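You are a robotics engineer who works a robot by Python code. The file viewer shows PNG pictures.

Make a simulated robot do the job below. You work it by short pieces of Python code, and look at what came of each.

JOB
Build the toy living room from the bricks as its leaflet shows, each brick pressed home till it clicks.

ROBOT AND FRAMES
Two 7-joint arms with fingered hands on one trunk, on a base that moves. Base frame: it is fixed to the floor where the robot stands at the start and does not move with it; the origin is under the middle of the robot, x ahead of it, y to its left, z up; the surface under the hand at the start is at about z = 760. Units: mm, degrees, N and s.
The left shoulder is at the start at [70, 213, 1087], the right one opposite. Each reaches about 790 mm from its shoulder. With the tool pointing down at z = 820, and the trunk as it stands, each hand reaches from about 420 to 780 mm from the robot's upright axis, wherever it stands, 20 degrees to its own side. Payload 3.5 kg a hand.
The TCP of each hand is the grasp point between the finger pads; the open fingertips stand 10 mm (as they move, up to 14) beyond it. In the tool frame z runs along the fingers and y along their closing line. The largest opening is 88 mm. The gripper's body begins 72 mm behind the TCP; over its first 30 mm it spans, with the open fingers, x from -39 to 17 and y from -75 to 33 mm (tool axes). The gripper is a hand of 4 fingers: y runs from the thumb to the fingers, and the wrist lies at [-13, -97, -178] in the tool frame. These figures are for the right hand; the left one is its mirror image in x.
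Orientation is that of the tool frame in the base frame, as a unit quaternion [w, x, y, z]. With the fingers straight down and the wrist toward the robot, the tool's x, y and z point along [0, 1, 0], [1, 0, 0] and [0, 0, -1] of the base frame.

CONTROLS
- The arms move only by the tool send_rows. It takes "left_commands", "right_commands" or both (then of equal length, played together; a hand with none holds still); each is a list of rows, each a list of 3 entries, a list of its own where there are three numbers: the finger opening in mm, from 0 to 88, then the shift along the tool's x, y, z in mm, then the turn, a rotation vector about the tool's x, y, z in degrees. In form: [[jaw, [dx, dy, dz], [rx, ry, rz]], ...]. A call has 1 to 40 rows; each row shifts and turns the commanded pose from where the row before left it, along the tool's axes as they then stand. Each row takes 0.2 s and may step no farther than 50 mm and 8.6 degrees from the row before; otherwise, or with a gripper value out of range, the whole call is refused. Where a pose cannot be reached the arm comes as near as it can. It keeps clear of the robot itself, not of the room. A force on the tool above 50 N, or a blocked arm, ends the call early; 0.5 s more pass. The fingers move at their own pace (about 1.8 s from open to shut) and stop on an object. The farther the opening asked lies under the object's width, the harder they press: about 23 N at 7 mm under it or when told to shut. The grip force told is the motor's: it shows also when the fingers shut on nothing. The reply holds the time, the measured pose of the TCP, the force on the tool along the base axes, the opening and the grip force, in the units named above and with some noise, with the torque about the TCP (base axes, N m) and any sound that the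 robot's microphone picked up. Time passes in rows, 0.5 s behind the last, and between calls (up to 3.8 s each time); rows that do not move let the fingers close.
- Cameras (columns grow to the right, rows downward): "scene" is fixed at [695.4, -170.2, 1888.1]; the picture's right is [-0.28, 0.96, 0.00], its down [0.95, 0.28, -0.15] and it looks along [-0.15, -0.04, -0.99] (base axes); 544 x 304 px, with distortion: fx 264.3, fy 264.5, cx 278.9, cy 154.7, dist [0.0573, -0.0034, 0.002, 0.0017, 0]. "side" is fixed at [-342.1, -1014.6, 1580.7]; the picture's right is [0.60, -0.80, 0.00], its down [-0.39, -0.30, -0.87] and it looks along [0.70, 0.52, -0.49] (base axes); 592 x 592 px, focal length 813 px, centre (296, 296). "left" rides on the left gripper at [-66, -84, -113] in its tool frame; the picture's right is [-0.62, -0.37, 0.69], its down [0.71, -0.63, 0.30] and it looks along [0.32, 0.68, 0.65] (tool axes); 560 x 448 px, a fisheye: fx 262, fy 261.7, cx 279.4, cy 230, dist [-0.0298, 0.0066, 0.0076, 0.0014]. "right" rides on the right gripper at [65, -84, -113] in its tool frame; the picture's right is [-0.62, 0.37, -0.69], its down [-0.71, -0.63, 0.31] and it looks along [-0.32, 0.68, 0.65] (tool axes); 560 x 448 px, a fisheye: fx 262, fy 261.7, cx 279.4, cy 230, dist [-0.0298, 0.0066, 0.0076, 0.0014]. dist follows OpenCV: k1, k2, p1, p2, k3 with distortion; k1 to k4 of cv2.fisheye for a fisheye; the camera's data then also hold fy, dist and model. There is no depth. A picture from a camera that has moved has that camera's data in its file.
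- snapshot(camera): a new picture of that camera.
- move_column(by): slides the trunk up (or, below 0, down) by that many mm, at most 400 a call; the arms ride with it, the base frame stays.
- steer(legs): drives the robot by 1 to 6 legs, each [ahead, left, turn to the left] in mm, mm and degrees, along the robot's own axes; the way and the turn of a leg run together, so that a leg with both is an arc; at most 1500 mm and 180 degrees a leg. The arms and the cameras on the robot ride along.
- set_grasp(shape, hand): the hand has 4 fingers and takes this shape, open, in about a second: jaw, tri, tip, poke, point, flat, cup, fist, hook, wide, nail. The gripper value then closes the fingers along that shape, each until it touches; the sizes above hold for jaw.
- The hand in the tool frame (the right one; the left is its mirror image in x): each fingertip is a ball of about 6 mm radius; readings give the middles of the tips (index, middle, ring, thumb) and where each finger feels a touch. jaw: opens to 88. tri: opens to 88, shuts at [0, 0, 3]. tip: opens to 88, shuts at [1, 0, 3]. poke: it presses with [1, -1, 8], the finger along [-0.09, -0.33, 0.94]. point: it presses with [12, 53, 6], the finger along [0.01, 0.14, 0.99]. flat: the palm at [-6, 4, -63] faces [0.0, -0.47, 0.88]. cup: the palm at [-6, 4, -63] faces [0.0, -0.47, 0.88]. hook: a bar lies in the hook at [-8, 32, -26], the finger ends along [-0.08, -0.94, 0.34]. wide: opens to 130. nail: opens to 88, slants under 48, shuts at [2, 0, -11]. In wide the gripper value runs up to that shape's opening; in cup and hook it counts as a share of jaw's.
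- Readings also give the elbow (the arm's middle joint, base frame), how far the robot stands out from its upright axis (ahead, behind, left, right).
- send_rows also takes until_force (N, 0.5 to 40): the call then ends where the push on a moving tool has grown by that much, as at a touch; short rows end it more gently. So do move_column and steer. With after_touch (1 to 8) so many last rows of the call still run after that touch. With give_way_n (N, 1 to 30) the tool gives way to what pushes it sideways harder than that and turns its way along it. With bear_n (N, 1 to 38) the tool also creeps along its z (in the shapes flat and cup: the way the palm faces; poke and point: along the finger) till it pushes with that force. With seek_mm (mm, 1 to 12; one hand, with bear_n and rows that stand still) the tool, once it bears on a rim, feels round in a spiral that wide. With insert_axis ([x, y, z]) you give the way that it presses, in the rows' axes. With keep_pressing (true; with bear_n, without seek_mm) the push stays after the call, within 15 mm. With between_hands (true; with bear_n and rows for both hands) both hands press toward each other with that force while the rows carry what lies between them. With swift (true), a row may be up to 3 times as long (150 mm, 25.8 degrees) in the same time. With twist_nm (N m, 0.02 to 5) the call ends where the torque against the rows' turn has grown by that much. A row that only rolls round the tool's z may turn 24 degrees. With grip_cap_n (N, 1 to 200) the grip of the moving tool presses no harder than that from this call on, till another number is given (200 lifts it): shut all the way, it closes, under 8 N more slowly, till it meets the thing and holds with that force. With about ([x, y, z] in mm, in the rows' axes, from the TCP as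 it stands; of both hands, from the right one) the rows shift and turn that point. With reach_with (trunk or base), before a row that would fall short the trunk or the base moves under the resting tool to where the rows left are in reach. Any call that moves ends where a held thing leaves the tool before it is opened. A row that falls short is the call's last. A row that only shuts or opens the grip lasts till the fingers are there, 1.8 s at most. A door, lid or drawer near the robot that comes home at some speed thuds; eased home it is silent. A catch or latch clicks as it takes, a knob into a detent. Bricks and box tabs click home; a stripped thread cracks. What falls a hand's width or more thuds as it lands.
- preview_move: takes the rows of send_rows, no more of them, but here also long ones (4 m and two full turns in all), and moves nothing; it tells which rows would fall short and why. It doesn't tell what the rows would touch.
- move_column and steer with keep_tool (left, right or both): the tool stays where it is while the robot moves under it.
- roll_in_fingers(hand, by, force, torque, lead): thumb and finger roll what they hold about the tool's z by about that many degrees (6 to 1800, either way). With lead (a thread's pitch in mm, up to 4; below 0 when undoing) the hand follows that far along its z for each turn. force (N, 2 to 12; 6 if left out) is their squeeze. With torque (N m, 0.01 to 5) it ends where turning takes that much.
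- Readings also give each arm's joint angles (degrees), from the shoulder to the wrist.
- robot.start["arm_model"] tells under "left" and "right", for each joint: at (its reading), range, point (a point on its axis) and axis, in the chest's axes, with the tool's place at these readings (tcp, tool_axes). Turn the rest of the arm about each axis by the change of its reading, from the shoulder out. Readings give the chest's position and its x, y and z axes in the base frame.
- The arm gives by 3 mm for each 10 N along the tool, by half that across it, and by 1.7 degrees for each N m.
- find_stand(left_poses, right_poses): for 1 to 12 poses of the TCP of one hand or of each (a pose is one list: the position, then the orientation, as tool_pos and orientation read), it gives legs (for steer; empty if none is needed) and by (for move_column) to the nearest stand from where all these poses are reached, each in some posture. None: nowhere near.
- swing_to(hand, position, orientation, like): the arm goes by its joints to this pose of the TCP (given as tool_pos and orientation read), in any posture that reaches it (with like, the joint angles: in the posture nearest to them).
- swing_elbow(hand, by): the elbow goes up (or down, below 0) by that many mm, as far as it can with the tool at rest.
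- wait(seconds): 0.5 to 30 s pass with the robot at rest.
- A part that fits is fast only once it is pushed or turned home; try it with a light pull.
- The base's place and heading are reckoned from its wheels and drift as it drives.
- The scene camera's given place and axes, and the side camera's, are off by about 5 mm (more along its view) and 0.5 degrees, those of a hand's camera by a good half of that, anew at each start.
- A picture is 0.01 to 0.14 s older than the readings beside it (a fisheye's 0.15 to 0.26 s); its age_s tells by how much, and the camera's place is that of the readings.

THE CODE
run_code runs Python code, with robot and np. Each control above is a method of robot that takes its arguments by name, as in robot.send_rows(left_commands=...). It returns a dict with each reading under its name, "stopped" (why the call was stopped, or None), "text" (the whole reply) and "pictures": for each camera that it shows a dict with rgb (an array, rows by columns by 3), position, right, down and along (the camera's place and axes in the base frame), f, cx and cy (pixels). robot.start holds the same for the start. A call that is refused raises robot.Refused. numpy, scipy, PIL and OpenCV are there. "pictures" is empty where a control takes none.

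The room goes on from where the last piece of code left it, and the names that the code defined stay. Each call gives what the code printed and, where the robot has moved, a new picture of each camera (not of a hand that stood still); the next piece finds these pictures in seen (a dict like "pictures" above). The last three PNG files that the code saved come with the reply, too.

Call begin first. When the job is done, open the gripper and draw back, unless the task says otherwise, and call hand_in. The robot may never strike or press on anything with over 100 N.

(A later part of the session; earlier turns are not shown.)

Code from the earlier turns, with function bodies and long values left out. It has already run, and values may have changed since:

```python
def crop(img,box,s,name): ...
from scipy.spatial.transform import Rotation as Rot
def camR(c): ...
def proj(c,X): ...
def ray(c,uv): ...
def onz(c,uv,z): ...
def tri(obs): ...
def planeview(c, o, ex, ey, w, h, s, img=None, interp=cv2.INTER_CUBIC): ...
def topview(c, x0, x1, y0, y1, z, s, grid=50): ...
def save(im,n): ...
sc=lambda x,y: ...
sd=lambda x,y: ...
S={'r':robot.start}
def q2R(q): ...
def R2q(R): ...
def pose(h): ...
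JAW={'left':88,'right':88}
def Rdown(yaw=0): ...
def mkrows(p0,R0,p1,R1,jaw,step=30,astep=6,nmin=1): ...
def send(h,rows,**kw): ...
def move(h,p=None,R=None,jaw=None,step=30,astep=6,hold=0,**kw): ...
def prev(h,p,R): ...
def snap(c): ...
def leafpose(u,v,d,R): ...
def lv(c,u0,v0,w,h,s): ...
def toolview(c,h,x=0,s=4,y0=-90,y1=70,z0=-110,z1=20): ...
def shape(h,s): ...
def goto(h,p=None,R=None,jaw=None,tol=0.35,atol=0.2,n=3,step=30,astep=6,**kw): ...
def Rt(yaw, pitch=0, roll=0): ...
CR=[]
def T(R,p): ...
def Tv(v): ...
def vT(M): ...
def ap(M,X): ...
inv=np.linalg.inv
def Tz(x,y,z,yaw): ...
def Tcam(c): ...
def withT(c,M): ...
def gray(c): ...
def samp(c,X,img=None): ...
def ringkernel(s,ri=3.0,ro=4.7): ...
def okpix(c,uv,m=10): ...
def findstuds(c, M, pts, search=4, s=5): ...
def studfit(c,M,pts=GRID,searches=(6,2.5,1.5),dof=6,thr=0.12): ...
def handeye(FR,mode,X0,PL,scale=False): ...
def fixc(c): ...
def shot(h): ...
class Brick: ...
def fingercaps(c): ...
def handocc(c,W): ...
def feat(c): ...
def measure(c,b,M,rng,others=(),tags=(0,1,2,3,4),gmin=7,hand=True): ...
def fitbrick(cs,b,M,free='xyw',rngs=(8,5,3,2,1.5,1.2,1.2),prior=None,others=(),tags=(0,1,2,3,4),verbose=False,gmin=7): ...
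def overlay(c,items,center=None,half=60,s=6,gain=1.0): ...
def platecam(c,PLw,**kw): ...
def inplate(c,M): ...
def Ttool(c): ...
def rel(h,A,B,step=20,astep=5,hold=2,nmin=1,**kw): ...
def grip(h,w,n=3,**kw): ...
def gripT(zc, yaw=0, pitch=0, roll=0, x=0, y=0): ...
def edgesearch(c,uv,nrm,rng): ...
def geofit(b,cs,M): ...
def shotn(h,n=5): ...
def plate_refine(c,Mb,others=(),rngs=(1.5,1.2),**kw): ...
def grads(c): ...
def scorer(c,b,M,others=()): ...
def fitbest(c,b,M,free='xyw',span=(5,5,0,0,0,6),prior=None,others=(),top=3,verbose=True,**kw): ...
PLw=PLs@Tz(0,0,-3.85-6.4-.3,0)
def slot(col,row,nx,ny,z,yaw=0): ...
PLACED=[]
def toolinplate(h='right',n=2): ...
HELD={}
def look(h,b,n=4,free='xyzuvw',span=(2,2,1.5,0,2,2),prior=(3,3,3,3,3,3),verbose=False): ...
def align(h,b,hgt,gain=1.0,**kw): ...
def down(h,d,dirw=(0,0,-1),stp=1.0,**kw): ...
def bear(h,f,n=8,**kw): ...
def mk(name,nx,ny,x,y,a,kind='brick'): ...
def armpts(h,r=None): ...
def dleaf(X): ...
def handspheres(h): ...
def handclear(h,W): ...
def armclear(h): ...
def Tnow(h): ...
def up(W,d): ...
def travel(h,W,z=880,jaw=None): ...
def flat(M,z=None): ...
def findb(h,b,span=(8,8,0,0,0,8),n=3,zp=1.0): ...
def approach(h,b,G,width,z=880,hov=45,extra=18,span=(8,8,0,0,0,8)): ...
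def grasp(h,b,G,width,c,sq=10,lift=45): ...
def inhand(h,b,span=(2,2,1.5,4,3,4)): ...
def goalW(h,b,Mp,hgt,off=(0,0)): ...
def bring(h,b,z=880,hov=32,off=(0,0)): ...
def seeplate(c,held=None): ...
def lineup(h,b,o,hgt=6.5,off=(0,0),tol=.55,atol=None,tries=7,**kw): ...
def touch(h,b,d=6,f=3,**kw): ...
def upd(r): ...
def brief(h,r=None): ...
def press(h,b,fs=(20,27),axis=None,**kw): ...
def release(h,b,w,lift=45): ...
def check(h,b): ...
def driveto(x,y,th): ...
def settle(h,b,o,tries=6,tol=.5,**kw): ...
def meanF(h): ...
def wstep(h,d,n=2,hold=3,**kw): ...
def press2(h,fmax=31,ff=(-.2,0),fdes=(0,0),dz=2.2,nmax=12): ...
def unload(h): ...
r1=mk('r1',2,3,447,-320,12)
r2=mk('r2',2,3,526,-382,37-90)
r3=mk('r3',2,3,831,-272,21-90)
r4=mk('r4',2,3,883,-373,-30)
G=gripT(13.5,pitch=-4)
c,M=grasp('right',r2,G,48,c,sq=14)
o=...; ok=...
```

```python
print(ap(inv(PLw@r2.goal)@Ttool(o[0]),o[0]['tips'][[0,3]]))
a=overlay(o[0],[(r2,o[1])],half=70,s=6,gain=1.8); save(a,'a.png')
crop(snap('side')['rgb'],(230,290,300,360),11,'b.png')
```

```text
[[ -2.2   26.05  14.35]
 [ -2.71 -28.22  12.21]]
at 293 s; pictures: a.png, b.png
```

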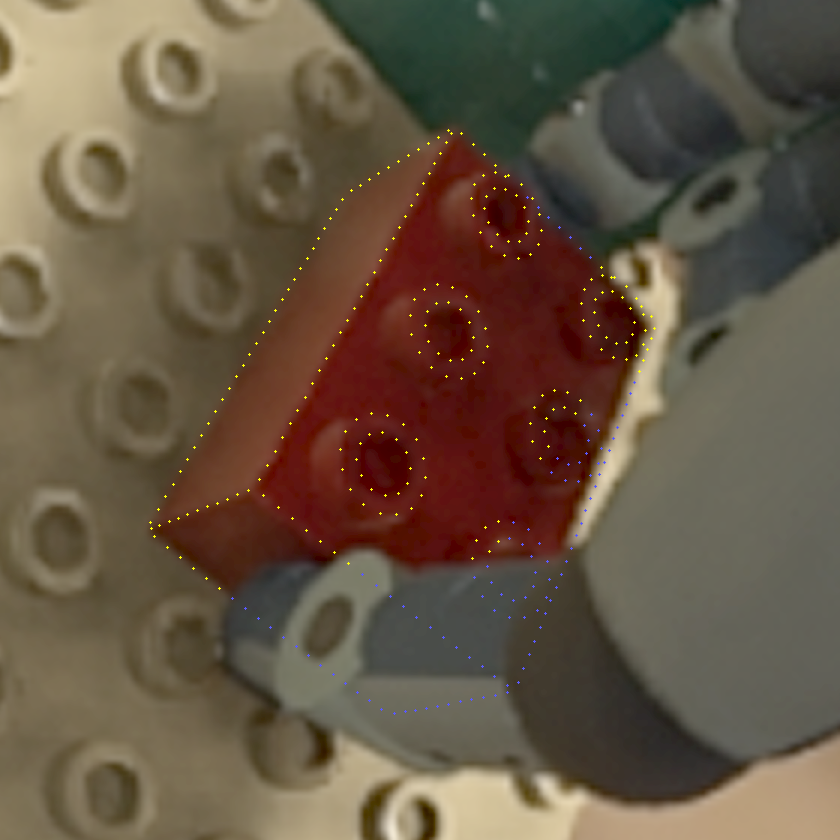

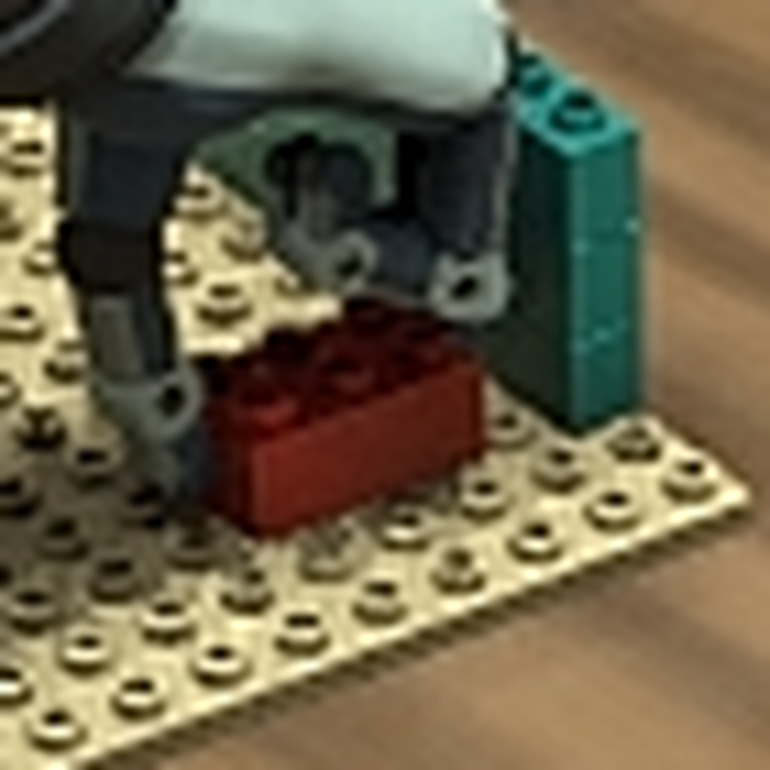

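```python
h='right'
unload(h); p0=vT(PLw); grip(h,50,4); brief(h); r=down(h,-30,stp=4,until_force=3); brief(h); HELD[h]=None
def seat(h,b,n=4,span=(2,2,3,4,4,0)):
    c=shotn(h,n); was=b in PLACED
    if not was: PLACED.append(b)
    Mp,ip=seeplate(c); M,info=fitbest(c,b,Mp@Tz(0,0,1,0)@b.goal,free='xyzuvw',span=span,prior=(3,3,3,4,4,3),others=[(o,Mp@o.goal) for o in PLACED if o is not b],verbose=False)
    if not was: PLACED.remove(b)
    e=vT(inv(Mp@b.goal)@M); print(' SEAT',b.name,e,info['n'],round(info['score'],2),'plate',vT(Mp)[[0,1,2,5]],ip['studs'],ip['outline']); return c,M,Mp,e
o=seat(h,r2); print(p0)
save(overlay(o[0],[(r2,o[1])],half=70,s=5,gain=1.8),'a.png')
```

```text
unloaded 3 [0.5  0.38 1.67]
 t 298.4 p [649.2, -176.0, 783.0] F [-0.23, -0.14, 0.31] w 51.7 g 0.0 tips [0.3, 33.4, 3.6] [0.1, -31.6, 3.0] touch None
 t 300.3 p [649.5, -175.8, 811.2] F [0.0, -0.7, -0.1] w 49.7 g 0.0 tips [0.4, 30.6, 2.9] [0.1, -31.6, 3.0] touch None
 SEAT r2 [-0.16 -0.11  1.76  0.45 -4.96 -0.08] 264 0.6 plate [ 642.06 -127.9   760.19 -105.97] (93, 94) (261, 1.0)
[ 638.83 -124.2   759.53   -0.27   -0.36 -106.75]
at 300 s; pictures: scene, right, side, a.png
```

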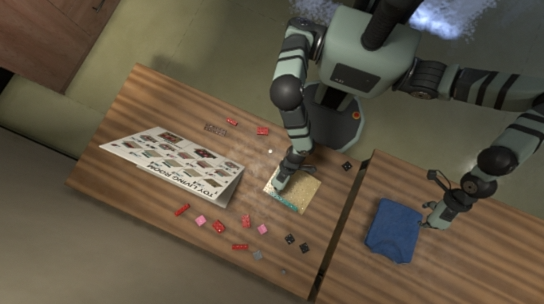

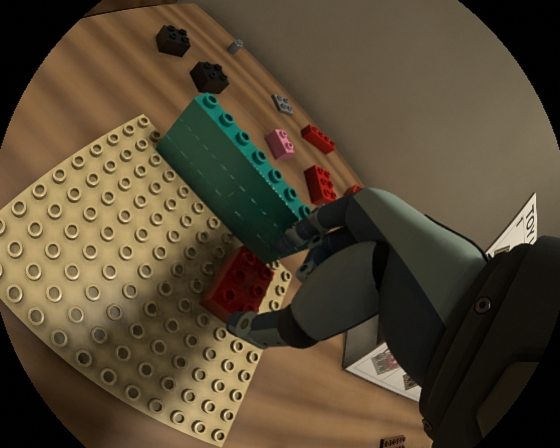

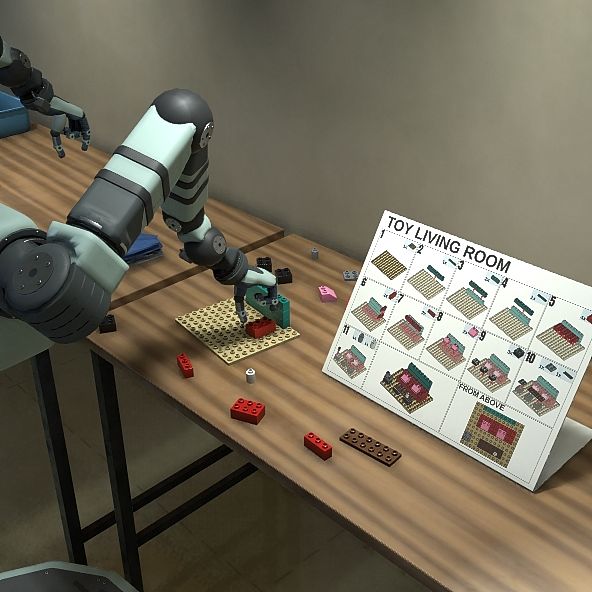

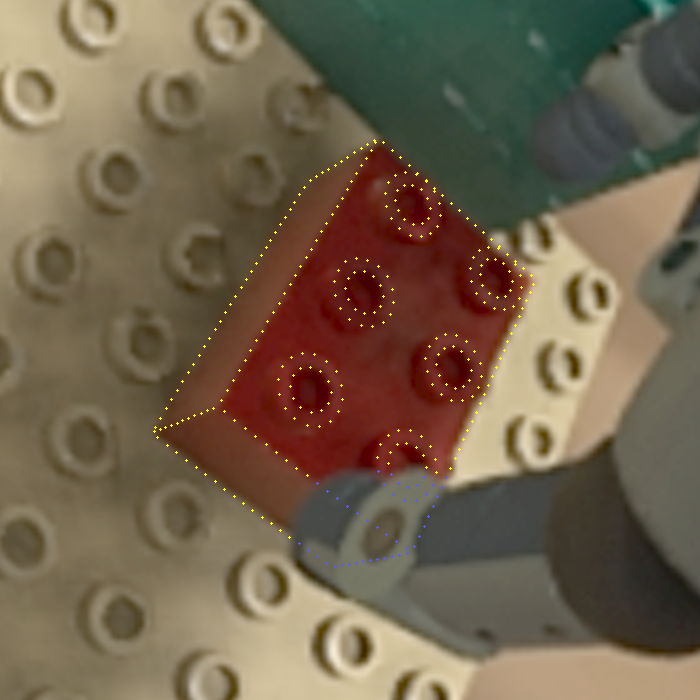

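```python
def toppress(h,b,o,x=0,y=0,fmax=26,yaw=0,pitch=-4,roll=0,jaw=0):
    c,M,Mp,e=o; grip(h,jaw,4); t=np.array(S['r'][h+'_fingertips']); mid=(t[0]+t[3])/2
    R=Rdown(90+yaw)@Rot.from_euler('xy',[pitch,roll],degrees=True).as_matrix(); Gp=T(R,np.array([x,y,b.H+3.85+6+8])-R@mid)
    for i in range(3):
        A=Ttool(c); Wt=Mp@b.goal@Gp
        if i and np.linalg.norm(vT(inv(A)@Wt)[:3])<1.2: break
        r=rel(h,A,Wt,step=6,astep=3); assert not r['stopped']
        c=shotn(h,2); Mp,ip=seeplate(c,(b,Mp@b.goal))
    r=down(h,14,until_force=3); grip(h,jaw,3); brief(h)
    ok=bool(r.get('heard')) or press2(h,fmax=fmax,dz=2.5); brief(h)
    c=shotn(h,2); Mp,ip=seeplate(c,(b,Mp@b.goal)); print(' tips in brick',ap(inv(Mp@b.goal)@Ttool(c),c['tips'][[0,3]]).ravel())
    unload(h); down(h,-28,stp=7); grip(h,30,4)
    return ok,seat(h,b)
ok,o=toppress(h,r2,o,x=7)
save(overlay(o[0],[(r2,o[1])],half=70,s=5,gain=1.8),'a.png')
```

```text
[stopped: stopped in row 6 (right hand): the force on the tool changed by as much as was asked; the comma ]
 t 312.5 p [652.7, -184.0, 798.6] F [0.46, -1.02, 2.34] w 0.1 g 22.8 tips [3.0, -7.2, 0.1] [-5.8, 2.9, 0.1] touch None
  HEARD click 318.0
 press [[1.1, 0.3, 5.6], [0.8, -1.0, 9.9], [0.2, -1.8, 13.4], [0.9, -3.0, 15.1], [1.7, -1.3, 18.7]] travel 12.5
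 t 318.0 p [652.2, -187.3, 796.6] F [1.67, -1.34, 18.73] w 0.1 g 22.9 tips [2.1, -7.7, -0.9] [-5.8, 2.9, 0.1] touch [[2.0, -4.7, 4.1], None, None, None]
 tips in brick [ 5.1  -3.65 30.25 13.01  6.99 30.06]
  unloaded 3 [ 0.25 -0.17  0.29]
 SEAT r2 [-0.05  0.06 -0.28 -0.39  0.21 -0.  ] 294 0.62 plate [ 641.68 -126.02  759.05 -106.04] (92, 93) (267, 0.99)
at 324 s; pictures: scene, right, side, a.png
```

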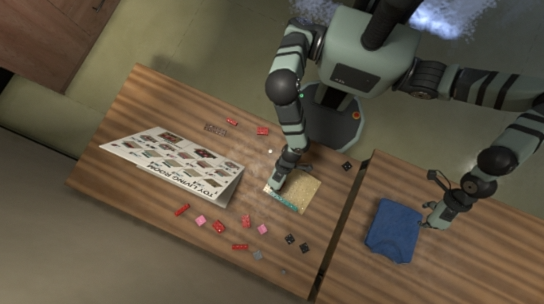

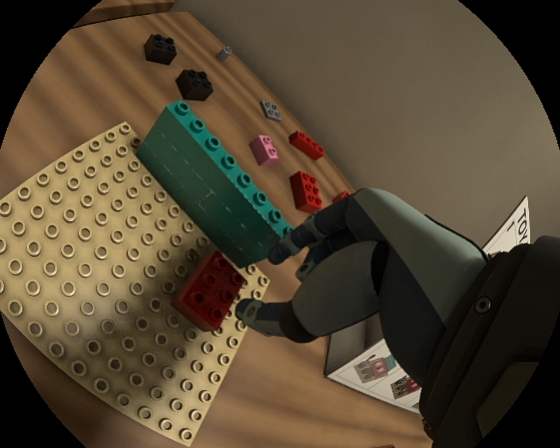

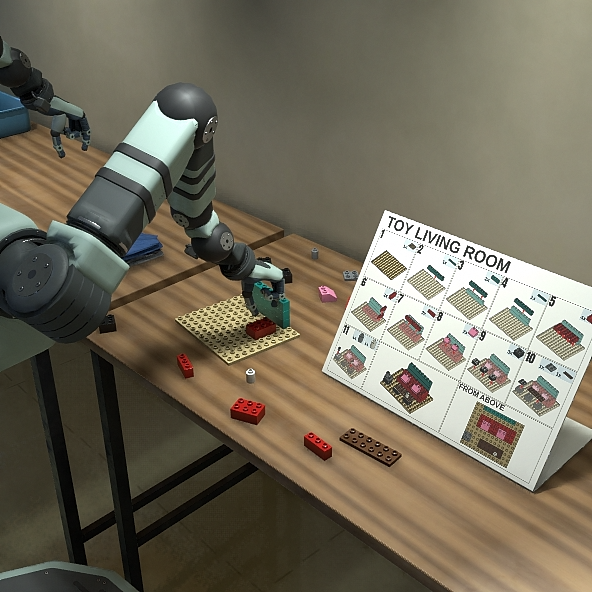

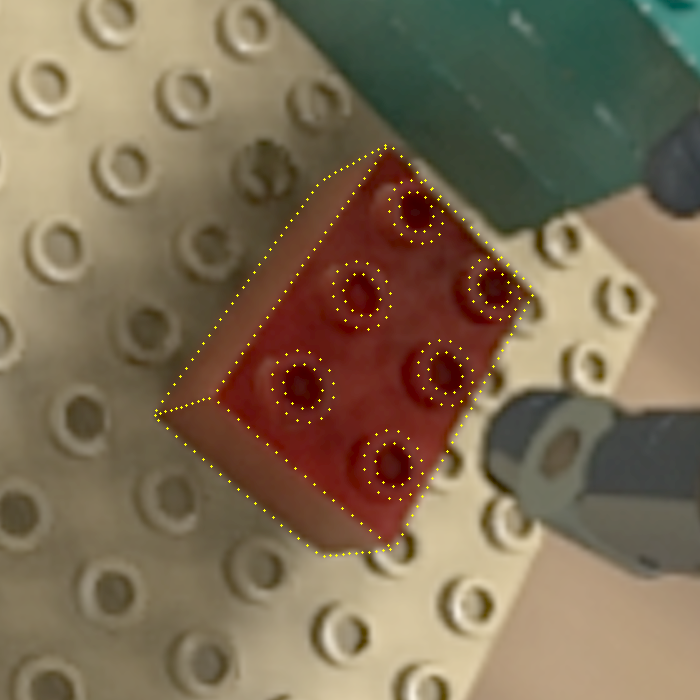

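```python
PLACED.append(r2)
def grasp(h,b,G,width,c,sq=10,lift=45,tol=1.0,pre=22):
    r=rel(h,Ttool(c),up(b.M@G,pre),step=12); assert not r['stopped']
    c,s=findb(h,b,(3,3,0,0,0,3)); assert s>0.4,s
    r=rel(h,Ttool(c),b.M@G,step=6); assert not r['stopped']
    for i in range(4):
        c,s=findb(h,b,(2,2,0,0,0,2)); E=vT(inv(b.M@G)@Ttool(c)); print(' tool off',E[:3],'F',S['r'][h+'_contact_force'],'clear',armclear(h))
        if max(abs(E[0]),abs(E[1])/1.5,abs(E[2])/1.2)<tol or i==3: break
        A=Ttool(c); rel(h,A,A@Tv(.8*vT(inv(A)@b.M@G)))
    grip(h,width+4,3); r=grip(h,max(0,width-sq),5); brief(h)
    HELD[h]=inv(Ttool(c))@b.M
    r=down(h,-lift,stp=8); grip(h,JAW[h],2)
    o=inhand(h,b); print(' tips in brick',ap(inv(HELD[h]),o[0]['tips'][[0,3]]).ravel()); return o
G=gripT(15,pitch=-3)
move('right',[560,-220,890],Rt(20))
W=r1.M@G; prev('right',up(W,45)[:3,3],W[:3,:3]); print(handclear(h,W))
```

```text
every row is in reach
right fingertips at the last pose, as now bent (base frame): [[442.0, -299.0, 821.0], [455.0, -322.0, 862.0], [469.0, -323.0, 869.0], [451.0, -341.0, 819.0]]
140.5527413229962
at 326 s; pictures: scene, right, side
```

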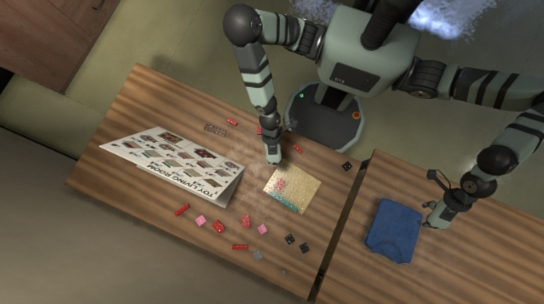

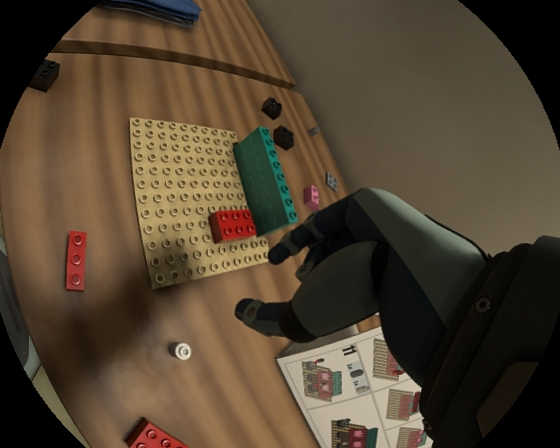

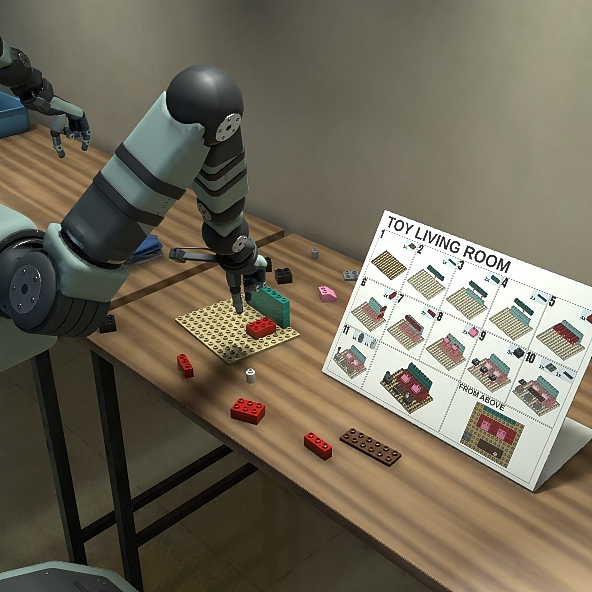

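```python
c=approach(h,r1,G,48,extra=16); print(S['r']['right_joint angles'])
c,M=grasp(h,r1,G,48,c,sq=17)
move('right',[540,-200,890],Rt(20,-3))
o=bring(h,r1,z=880,hov=50,off=(-5,-8))
o,ok=lineup(h,r1,o,26,off=(-4,-6),tol=1.5,atol=3)
o,ok=lineup(h,r1,o,8,off=(-3,-3),tol=1.2,atol=2)
o,ok=lineup(h,r1,o,off=(-.2,0)); print(ok,vT(PLw)); brief(h)
save(overlay(o[0],[(r1,o[1])],half=80,s=4,gain=1.7),'a.png')
```

```text
clear [414. 228. 167. 161.]
 find r1 [ 449.43 -315.75  759.22   13.82] moved [3.26 3.65 1.82] n 264 0.75 score 0.55
[141.7, 37.9, -9.5, 117.3, -8.1, -43.4, -129.9]
 find r1 [ 449.85 -316.88  759.33   13.24] moved [ 0.15 -1.2  -0.58] n 255 0.78 score 0.55
 find r1 [ 449.23 -316.84  760.04   13.76] moved [-0.6   0.18  0.52] n 251 0.72 score 0.53
 tool off [ 0.49 -1.91 -0.63] F [1.2, -0.2, 0.7] clear [371. 196. 140. 139.]
 find r1 [ 449.26 -317.67  760.2    13.59] moved [-0.17 -0.81 -0.17] n 254 0.74 score 0.56
 tool off [-0.73  0.26  0.04] F [-0.1, -1.0, 0.2] clear [370. 196. 140. 138.]
 t 337.5 p [449.9, -316.9, 777.8] F [-0.17, -0.12, -0.01] w 36.6 g 19.2 tips [-1.8, 27.6, 2.7] [-0.1, -27.3, 3.3] touch [[-0.2, 23.5, 2.3], None, None, [0.3, -23.5, 2.6]]
r1 n 247 inl 0.85 rms 0.28 score 0.634 sd [0.18 0.25 0.29 0.31 0.24 0.19]
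 slip [-1.42  0.94  0.22 -0.06 -0.07  7.  ] w 36.7
 tips in brick [  5.6   26.12  15.35   0.02 -27.5   13.97]
 err [-3.58 -8.95 49.67  0.23 -0.41 -5.27] slip [ 2.16 -0.24 -0.23  0.39 -0.69 -5.19] | n 217 0.81 0.6 | pl (91, 92) (312, 0.99)
 err [-3.57 -4.97 25.88  0.55  0.09 -4.19] slip [ 0.12  0.19  0.07  0.64  0.27 -4.18] | n 216 0.82 0.53 | pl (84, 85) (270, 0.97)
 err [-5.69 -5.81 25.13 -0.11  0.7   2.47] slip [-0.8   0.26 -0.53 -0.34  0.28  3.5 ] | n 230 0.85 0.57 | pl (85, 85) (278, 0.97)
 err [-5.55 -6.88 26.5  -0.84  0.16  0.59] slip [-0.6  -0.68  0.71 -0.52  0.04 -0.1 ] | n 227 0.76 0.56 | pl (85, 85) (282, 0.98)
 err [-3.88 -6.16 26.42  0.38 -0.15  0.79] slip [ 0.52  0.53 -0.44  0.51 -0.12  0.69] | n 227 0.86 0.57 | pl (85, 85) (279, 0.97)
 err [-2.45 -2.26  8.51  0.11 -0.5  -1.55] slip [ 0.95  0.19 -0.14  0.18 -0.55 -1.36] | n 208 0.72 0.5 | pl (83, 83) (225, 0.99)
 err [ 0.5  -0.62  6.12  0.02  0.48 -0.3 ] slip [ 0.05  0.15 -0.44 -0.16  0.36 -0.1 ] | n 212 0.74 0.51 | pl (83, 83) (220, 0.99)
 err [ 0.09 -0.55  5.82 -0.3   0.06 -0.05] slip [-0.   -0.27  0.16 -0.32 -0.22 -0.14] | n 213 0.76 0.5 | pl (83, 83) (218, 0.99)
 err [ 0.11  0.54  6.35  0.2  -0.35 -0.04] slip [-0.05  0.07 -0.    0.22  0.11  0.08] | n 214 0.74 0.5 | pl (81, 81) (213, 0.99)
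True [ 642.09 -127.06  759.96   -0.3    -0.44 -105.9 ]
 t 355.8 p [660.7, -148.7, 791.1] F [-0.63, 0.58, -0.08] w 36.8 g 19.3 tips [0.2, 26.3, 3.6] [0.1, -26.9, 2.6] touch [[-0.9, 24.1, 3.3], None, None, [0.1, -23.4, 3.0]]
at 356 s; pictures: scene, right, side, a.png
```

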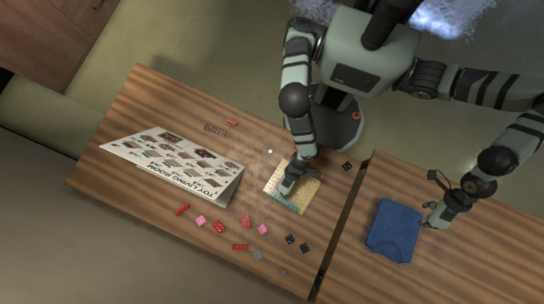

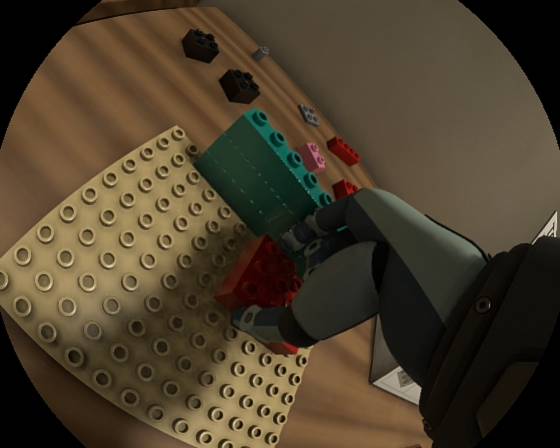

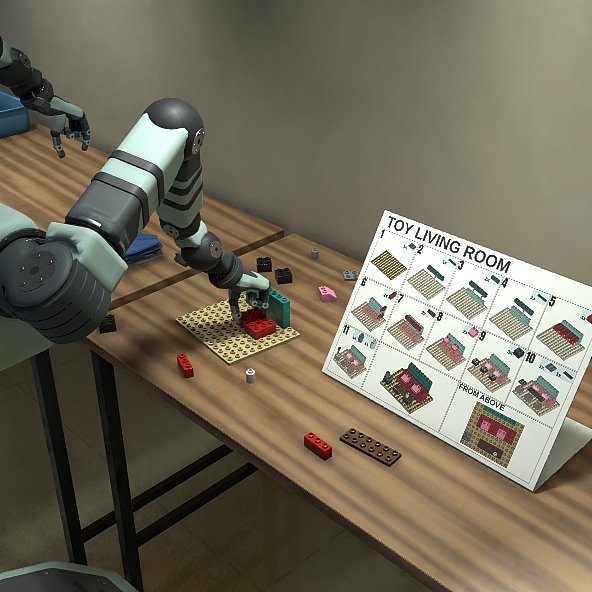

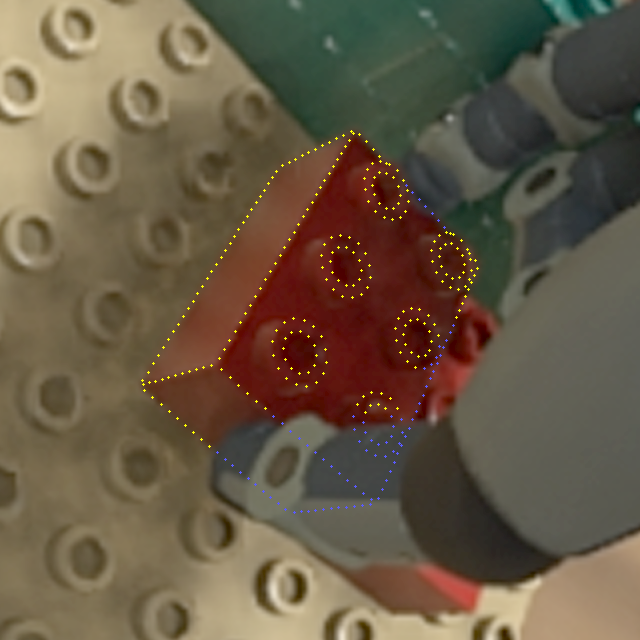

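```python
def finish(h,b,o,w,fmax=24,lift=30,stp=4,**kw):
    o=touch(h,b,**kw); o,ok=settle(h,b,o,**kw)
    if not ok: print('not settled'); return False,o
    ok=press2(h,fmax=fmax); brief(h); o=look(h,b,span=(2,2,4,0,4,3),**kw)
    unload(h); grip(h,w,4); r=down(h,-lift,stp=stp,until_force=3); grip(h,w,1); HELD[h]=None
    o=seat(h,b)
    if ok: PLACED.append(b)
    print('CLICK' if ok else 'NO CLICK'); return ok,o
ok,o=finish(h,r1,o,48)
save(overlay(o[0],[(r1,o[1])],half=70,s=4,gain=1.7),'a.png')
```

```text
[stopped: stopped in row 6 (right hand): the force on the tool changed by as much as was asked; the comma ]
 F [0.1, -1.1, 2.3]
 err [ 0.03  0.42  3.    0.48 -0.14  0.01] slip [ 0.52 -0.23  0.71  0.31  0.18 -0.76] | n 224 0.74 0.52 | pl (81, 81) (210, 1.0)
 press [[-0.6, -1.1, 3.5], [0.8, 0.1, 6.8], [0.4, 0.5, 10.4], [-1.3, 0.9, 12.9], [0.5, -0.2, 15.0], [0.3, -1.5, 15.6], [-2.0, -4.6, 19.0], [-0.2, -2.1, 22.4], [-0.6, -0.3, 24.1]] travel 18.4
 t 368.6 p [659.1, -152.1, 781.0] F [-0.59, -0.34, 24.14] w 39.3 g 22.7 tips [5.6, 25.9, 4.2] [0.9, -27.3, 1.8] touch [[6.0, 24.0, 3.9], None, None, [0.2, -24.7, 4.1]]
 err [ 0.01  0.26 -0.12  0.29 -0.01  0.57] slip [-4.15  0.08  2.17 -0.54 -0.23  1.32] | n 245 0.76 0.56 | pl (77, 79) (197, 0.99)
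  unloaded 3 [-0.23  0.09  1.57]
 SEAT r1 [ 0.04  0.04 -0.11  0.15  0.19 -0.02] 251 0.55 plate [ 641.17 -128.45  759.83 -100.96] (83, 84) (260, 0.96)
NO CLICK
at 376 s; pictures: scene, right, side, a.png
```

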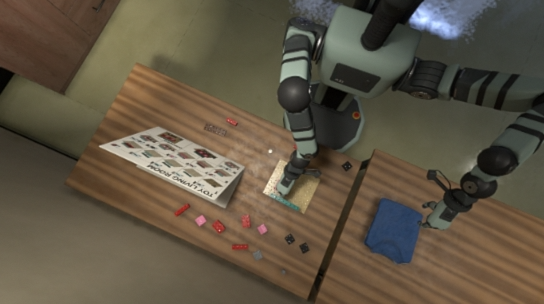

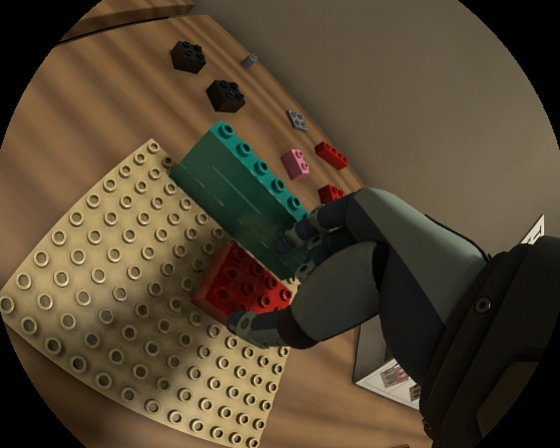

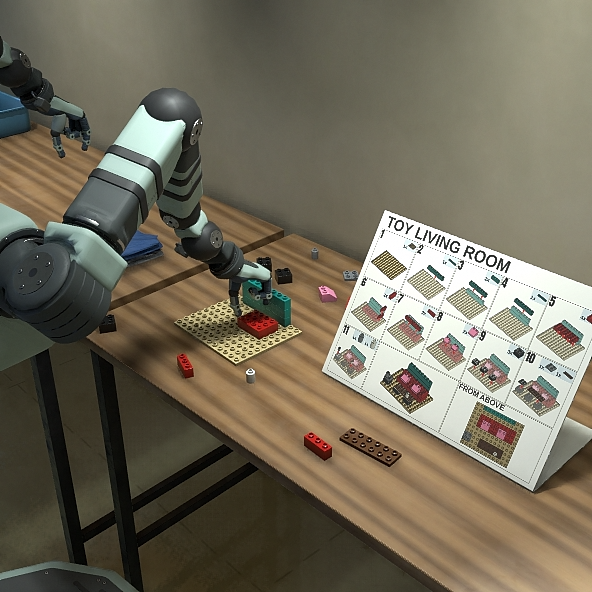

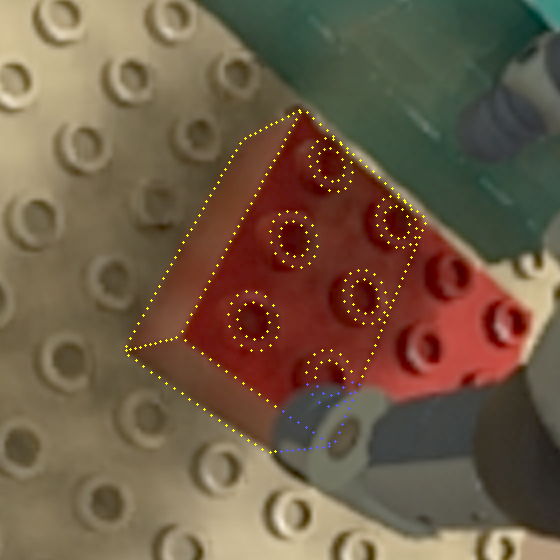

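```python
ok,o=toppress(h,r1,o,x=0,jaw=4,fmax=30); print(ok, S['heard'])
```

```text
[stopped: stopped in row 12 (right hand): the force on the tool changed by as much as was asked; the comm ]
 t 384.0 p [661.0, -149.3, 796.2] F [0.12, -0.09, 0.52] w 4.7 g 0.1 tips [0.7, 8.0, 3.0] [0.5, -8.0, 3.0] touch [None, None, None, [2.7, -11.8, 10.9]]
  HEARD click 392.2
 press [[-1.0, 0.2, 3.2], [-0.7, 0.3, 7.6], [-0.1, 0.5, 12.4], [-0.8, 0.1, 16.4], [-1.2, -0.6, 22.5], [-1.2, -1.0, 26.3]] travel 15.0
 t 392.2 p [660.6, -150.3, 795.8] F [-1.19, -0.95, 26.29] w 6.6 g 0.0 tips [0.7, 8.0, 3.0] [-0.2, -6.9, 1.8] touch [None, None, None, [3.4, -10.5, 8.6]]
 tips in brick [-0.05  6.49 27.36  0.83 -8.46 27.36]
  unloaded 3 [-0.66 -0.16  1.95]
 SEAT r1 [-0.06 -0.11  0.06 -0.19  0.01 -0.13] 256 0.58 plate [ 638.45 -129.01  759.99 -100.94] (85, 85) (270, 1.0)
True [(160.4, 'click'), (204.5, 'click'), (247.7, 'click'), (318.0, 'click'), (392.2, 'click')]
at 399 s; pictures: scene, right, side
```

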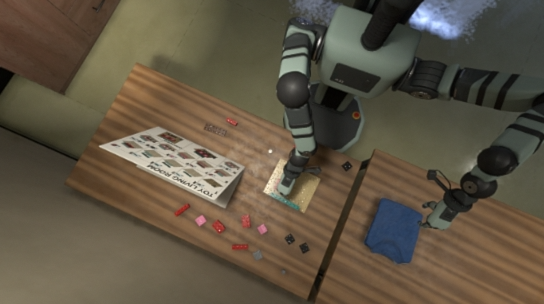

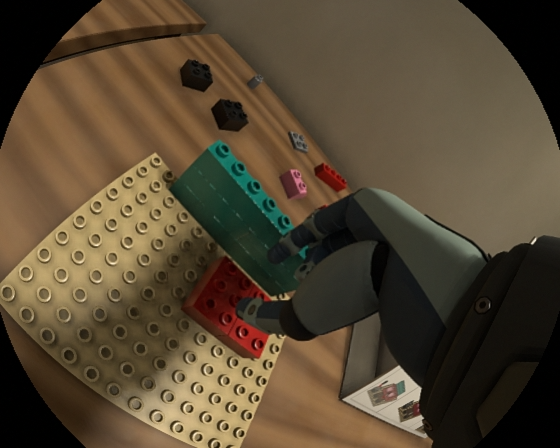

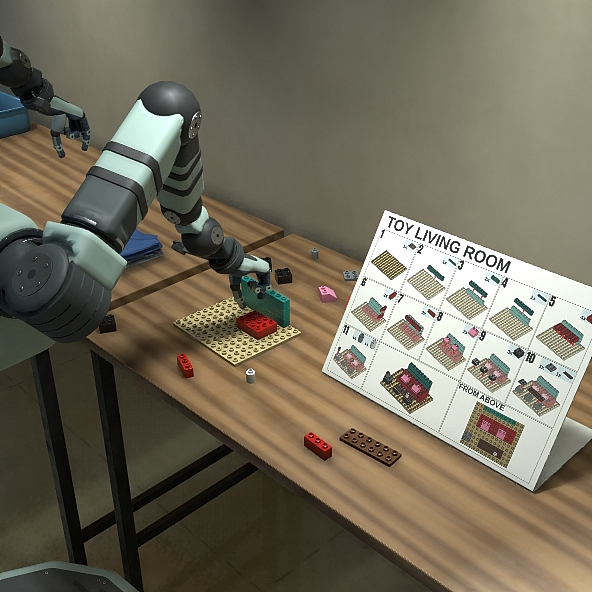

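```python
PLACED.append(r1)
def clear2(h,W):
    s=1 if h=='right' else -1
    ex=np.array([[-13*s,-130,-222],[-13*s,-165,-270]]); return round(handclear(h,W)),np.round(dleaf(ap(W,ex))-48)
for b in (r3,r4):
    for yw in (0,90,180,270):
        for roll in (0,-20,-30,20):
            W=b.M@gripT(15,yaw=yw,pitch=-3,roll=roll); a=np.degrees(np.arctan2(W[1,1],W[0,1]))
            if -135<a<70: print(b.name,yw,roll,round(a),clear2('right',W),np.round(ap(W,[-13,-97,-178])))
save(np.hstack([topview(fixc(CR[4]),780,1000,-600,-150,779,2.5)]),'a.png')
```

```text
r3 0 0 21 (-5, array([-4., 42.])) [ 737. -322.  950.]
r3 0 -20 22 (48, array([ 61., 100.])) [ 715. -265.  944.]
r3 0 -30 23 (73, array([ 91., 130.])) [ 705. -239.  933.]
r3 0 20 20 (-3, array([-47.,  -6.])) [ 758. -377.  935.]
r3 270 0 -69 (127, array([170., 207.])) [ 781. -178.  950.]
r3 270 -20 -68 (152, array([212., 249.])) [ 838. -156.  944.]
r3 270 -30 -67 (164, array([238., 276.])) [ 864. -146.  933.]
r3 270 20 -70 (102, array([142., 183.])) [ 726. -199.  935.]
r4 0 0 60 (67, array([37., 17.])) [ 841. -471.  950.]
r4 0 -20 61 (26, array([-20., -29.])) [ 789. -441.  944.]
r4 0 -30 62 (9, array([-41.,  -4.])) [ 764. -426.  933.]
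r4 0 20 59 (93, array([107.,  99.])) [ 893. -501.  935.]
r4 180 0 -120 (147, array([169., 201.])) [ 925. -275.  950.]
r4 180 -20 -119 (170, array([212., 247.])) [ 977. -305.  944.]
r4 180 -30 -118 (183, array([238., 276.])) [1002. -320.  933.]
r4 180 20 -121 (130, array([153., 183.])) [ 873. -245.  935.]
r4 270 0 -30 (18, array([ 1., 33.])) [ 785. -331.  950.]
r4 270 -20 -29 (73, array([ 75., 100.])) [ 815. -279.  944.]
r4 270 -30 -28 (103, array([111., 139.])) [ 830. -254.  933.]
r4 270 20 -31 (-5, array([-35.,  22.])) [ 755. -383.  935.]
at 399 s; pictures: a.png
```

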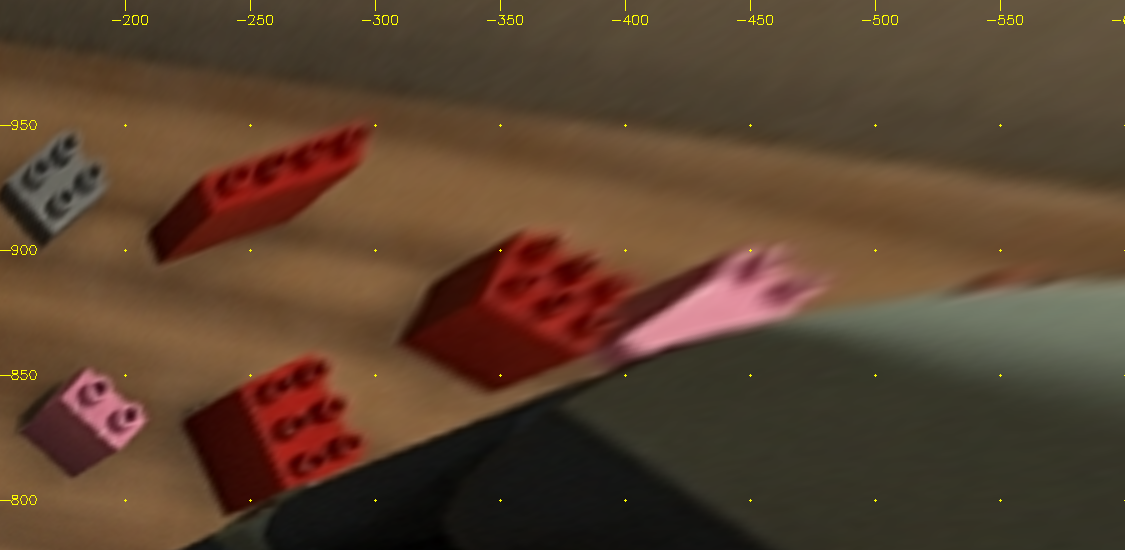

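```python
G=gripT(15,pitch=-3,roll=-20)
travel(h,T((r3.M@G)[:3,:3],[790,-200,880]),z=880); print(armclear(h))
c=approach(h,r3,G,48,z=870,extra=16); print(S['r']['right_joint angles'])
save(overlay(c,[(r3,r3.M)],half=70,s=4,gain=1.5),'a.png')
```

```text
[343. 180. 126. 129.]
 clear [273.  86.  53.  55.]
 find r3 [ 832.14 -270.7   759.52  -64.78] moved [-0.81  1.53  4.22] n 298 0.83 score 0.67
[108.7, -0.8, 5.8, 58.2, 3.2, -6.3, -33.6]
at 404 s; pictures: scene, right, side, a.png
```

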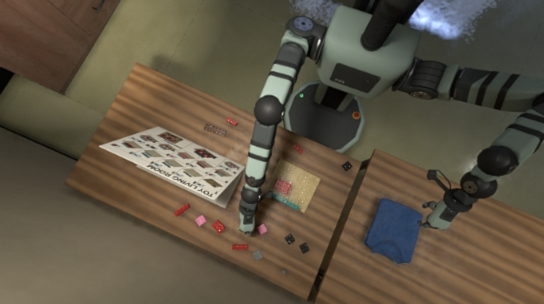

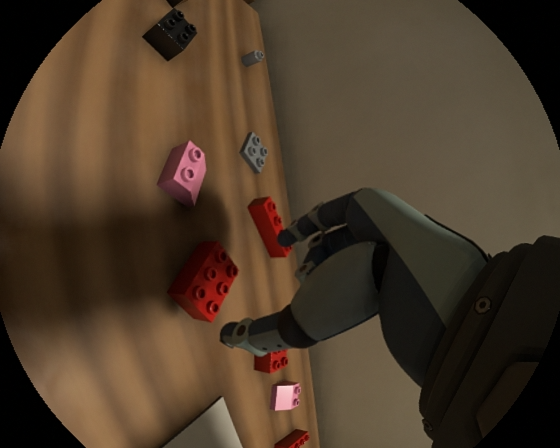

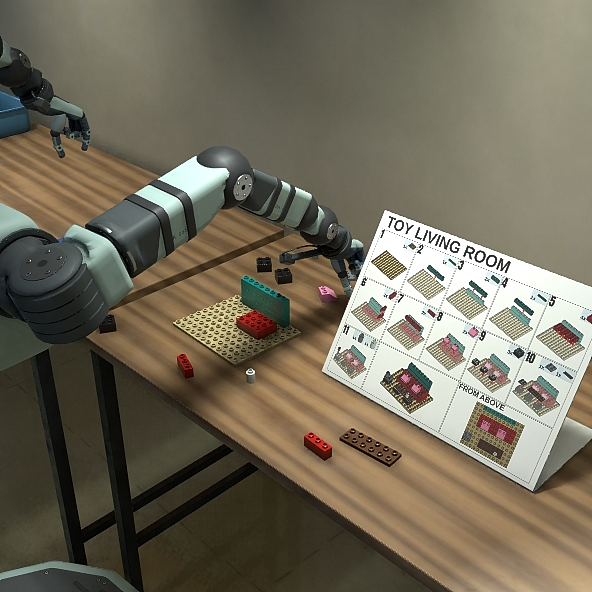

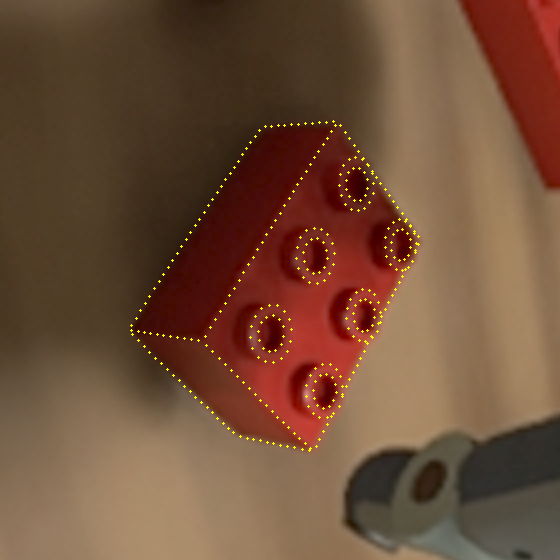

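```python
c,M=grasp(h,r3,G,48,c,sq=14)
A=Tnow(h); move(h,[800,-210,890],A[:3,:3])
o=bring(h,r3,z=890,hov=50,off=(-5,-8))
o,ok=lineup(h,r3,o,26,off=(-4,-6),tol=1.8,atol=4)
o,ok=lineup(h,r3,o,8,off=(-3,-3),tol=1.2,atol=2)
o,ok=lineup(h,r3,o,off=(-.2,0)); print(ok,vT(PLw)); brief(h)
save(overlay(o[0],[(r3,o[1])],half=80,s=4,gain=1.7),'a.png')
if ok: ok,o=finish(h,r3,o,48,fmax=13)
```

```text
find r3 [ 832.31 -270.65  759.98  -64.92] moved [ 0.02  0.17 -0.13] n 287 0.7 score 0.61
 find r3 [ 832.65 -271.46  760.23  -64.98] moved [ 0.88 -0.03 -0.06] n 233 0.73 score 0.54
 tool off [ 1.33 -1.14  0.3 ] F [-0.1, -0.2, 0.8] clear [248.  58.  42.  39.]
 find r3 [ 833.19 -269.95  760.32  -64.91] moved [-1.14  1.13  0.06] n 246 0.8 score 0.54
 tool off [-0.84  0.71 -0.52] F [0.4, -0.6, 0.3] clear [247.  57.  41.  40.]
 t 410.8 p [834.1, -269.2, 778.6] F [0.04, 0.08, -0.04] w 40.0 g 19.2 tips [1.4, 26.8, 3.1] [-1.1, -27.9, 1.5] touch [[0.1, 22.3, 2.6], None, None, [-0.8, -25.2, 2.1]]
r3 n 232 inl 0.76 rms 0.33 score 0.647 sd [0.21 0.22 0.2  0.26 0.24 0.24]
 slip [-0.37  0.09  0.54  0.37 -0.11  0.73] w 38.8
 tips in brick [  0.99  25.35  16.4    0.89 -27.25  15.22]
 err [-5.49 -6.97 50.24  0.86 -0.42 -1.31] slip [ 0.3   0.3   0.4   1.07 -0.29 -1.5 ] | n 250 0.78 0.62 | pl (86, 86) (292, 0.98)
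 err [-2.42 -6.47 25.56 -0.06 -0.81  0.08] slip [ 0.62 -0.18  0.03 -0.44 -0.7   0.33] | n 235 0.78 0.62 | pl (79, 80) (262, 0.98)
 err [-3.64 -2.57  9.1  -0.26  0.48  0.26] slip [-0.81 -0.22  0.25 -0.1   0.31  0.21] | n 225 0.76 0.54 | pl (66, 66) (222, 0.97)
 err [-0.33 -1.01  6.19 -0.27  0.34  1.72] slip [-0.07  0.36 -0.53 -0.15  0.39  1.02] | n 232 0.7 0.55 | pl (66, 66) (214, 0.98)
 err [-0.3  -1.49  6.74 -0.13 -0.58  0.09] slip [-0.18 -0.33  0.37 -0.08 -0.44 -0.22] | n 228 0.73 0.55 | pl (64, 64) (212, 0.99)
 err [ 0.17 -1.29  6.19 -0.05  0.12  0.18] slip [ 0.14  0.02 -0.19 -0.1   0.08 -0.2 ] | n 232 0.72 0.56 | pl (66, 66) (211, 0.98)
 err [-0.71 -1.15  7.    0.09  0.18  0.66] slip [-0.13  0.06  0.11  0.12  0.05  0.32] | n 234 0.69 0.55 | pl (65, 66) (212, 0.98)
 err [ 0.03 -0.69  5.44  0.23  0.5   0.57] slip [ 0.37  0.57 -0.54  0.19  0.42  0.3 ] | n 235 0.69 0.56 | pl (65, 65) (210, 0.98)
 err [-0.14 -1.55  5.78 -0.18 -0.69 -0.13] slip [-0.21 -0.47  0.4  -0.19 -0.43 -0.4 ] | n 229 0.71 0.55 | pl (64, 64) (214, 0.98)
 err [-0.02 -1.47  7.47 -0.   -0.21  0.18] slip [-0.2  -0.15  0.26  0.05 -0.16  0.12] | n 231 0.72 0.56 | pl (65, 65) (212, 0.98)
False [ 643.04 -128.8   758.19   -0.19   -0.43 -102.4 ]
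 t 426.0 p [669.6, -118.5, 789.2] F [-0.42, 0.2, -0.66] w 38.8 g 15.2 tips [0.5, 24.8, 3.5] [-0.2, -28.7, 2.6] touch [[-0.5, 23.4, 3.8], None, None, [-0.2, -24.5, 2.7]]
at 426 s; pictures: scene, right, side, a.png
```

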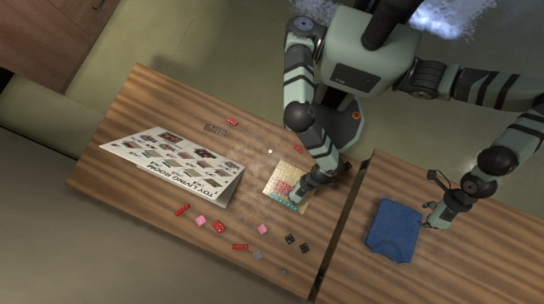

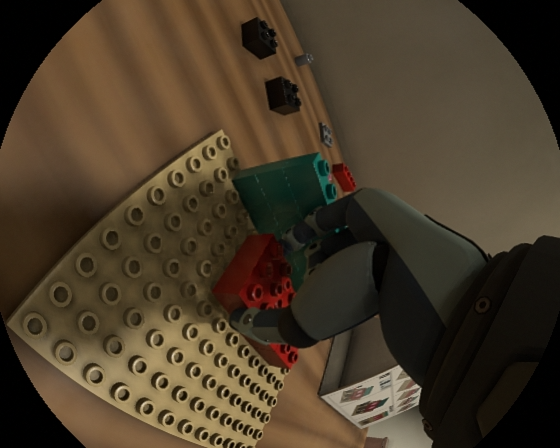

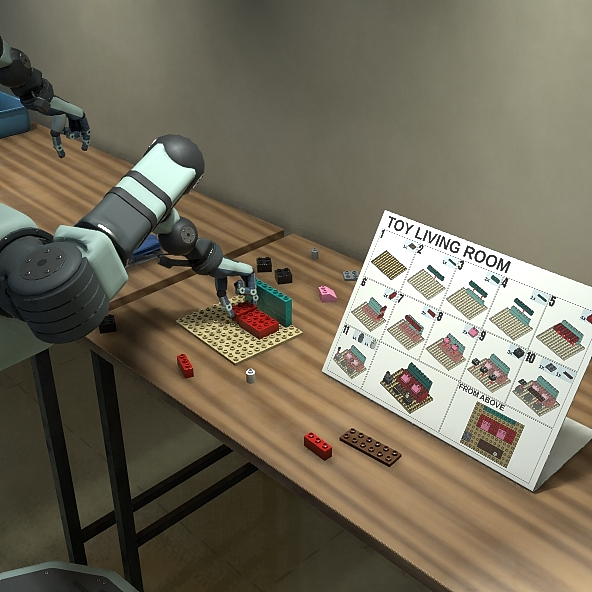

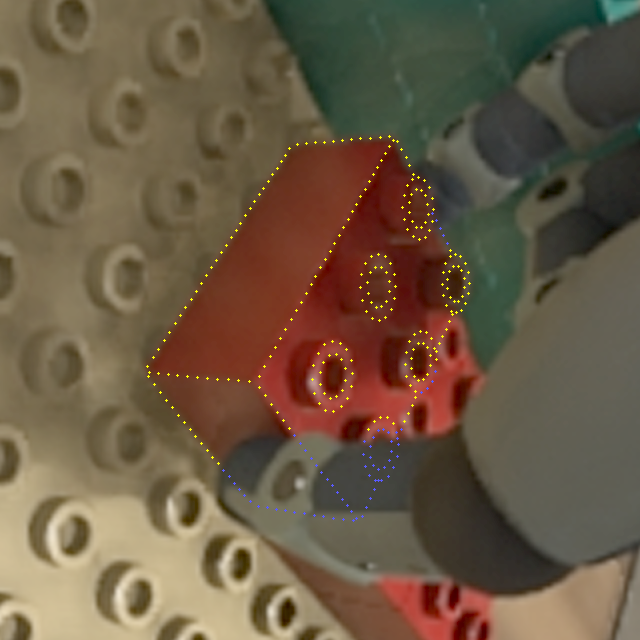

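```python
wstep(h,PLw[:3,:3]@np.array([0,-2.5,0])); grip(h,29,4); brief(h)
g0=r3.goal.copy(); r3.goal=g0@Tv(np.array([0,0,0,2.5,0,0]))
o=look(h,r3); p0=vT(PLw)
o,ok=lineup(h,r3,o,7,off=(-.3,0),tries=4); print(ok,p0,vT(PLw))
if ok: o=touch(h,r3)
r3.goal=g0
```

```text
t 428.1 p [668.8, -120.2, 792.4] F [0.19, -0.03, -0.21] w 36.4 g 23.1 tips [-1.0, 24.7, 3.3] [0.5, -27.8, 2.8] touch [[-1.2, 22.6, 2.3], None, None, [-0.4, -24.9, 3.1]]
 err [ 0.14 -2.2   7.66 -1.9  -0.25 -0.57] slip [ 0.87  0.57 -0.16  0.61 -0.   -0.94] | n 232 0.75 0.54 | pl (65, 65) (221, 0.97)
 err [-0.8   0.09  6.3  -0.29  0.38  0.01] slip [-0.14 -0.14  0.03 -0.13  0.15  0.1 ] | n 226 0.74 0.52 | pl (62, 63) (204, 0.99)
True [ 643.65 -131.47  761.14   -0.16   -0.42 -102.57] [ 642.98 -130.56  760.1    -0.15   -0.31 -102.53]
  [stopped: stopped in row 6 (right hand): the force on the tool changed by as much as was asked; the comma ]
 F [1.0, -1.0, 0.4]
 err [ 0.22  0.59  3.31 -0.37  0.09  0.48] slip [ 0.85  0.56 -0.24 -0.03 -0.28  0.56] | n 227 0.77 0.58 | pl (60, 60) (199, 0.97)
at 431 s; pictures: scene, right, side
```

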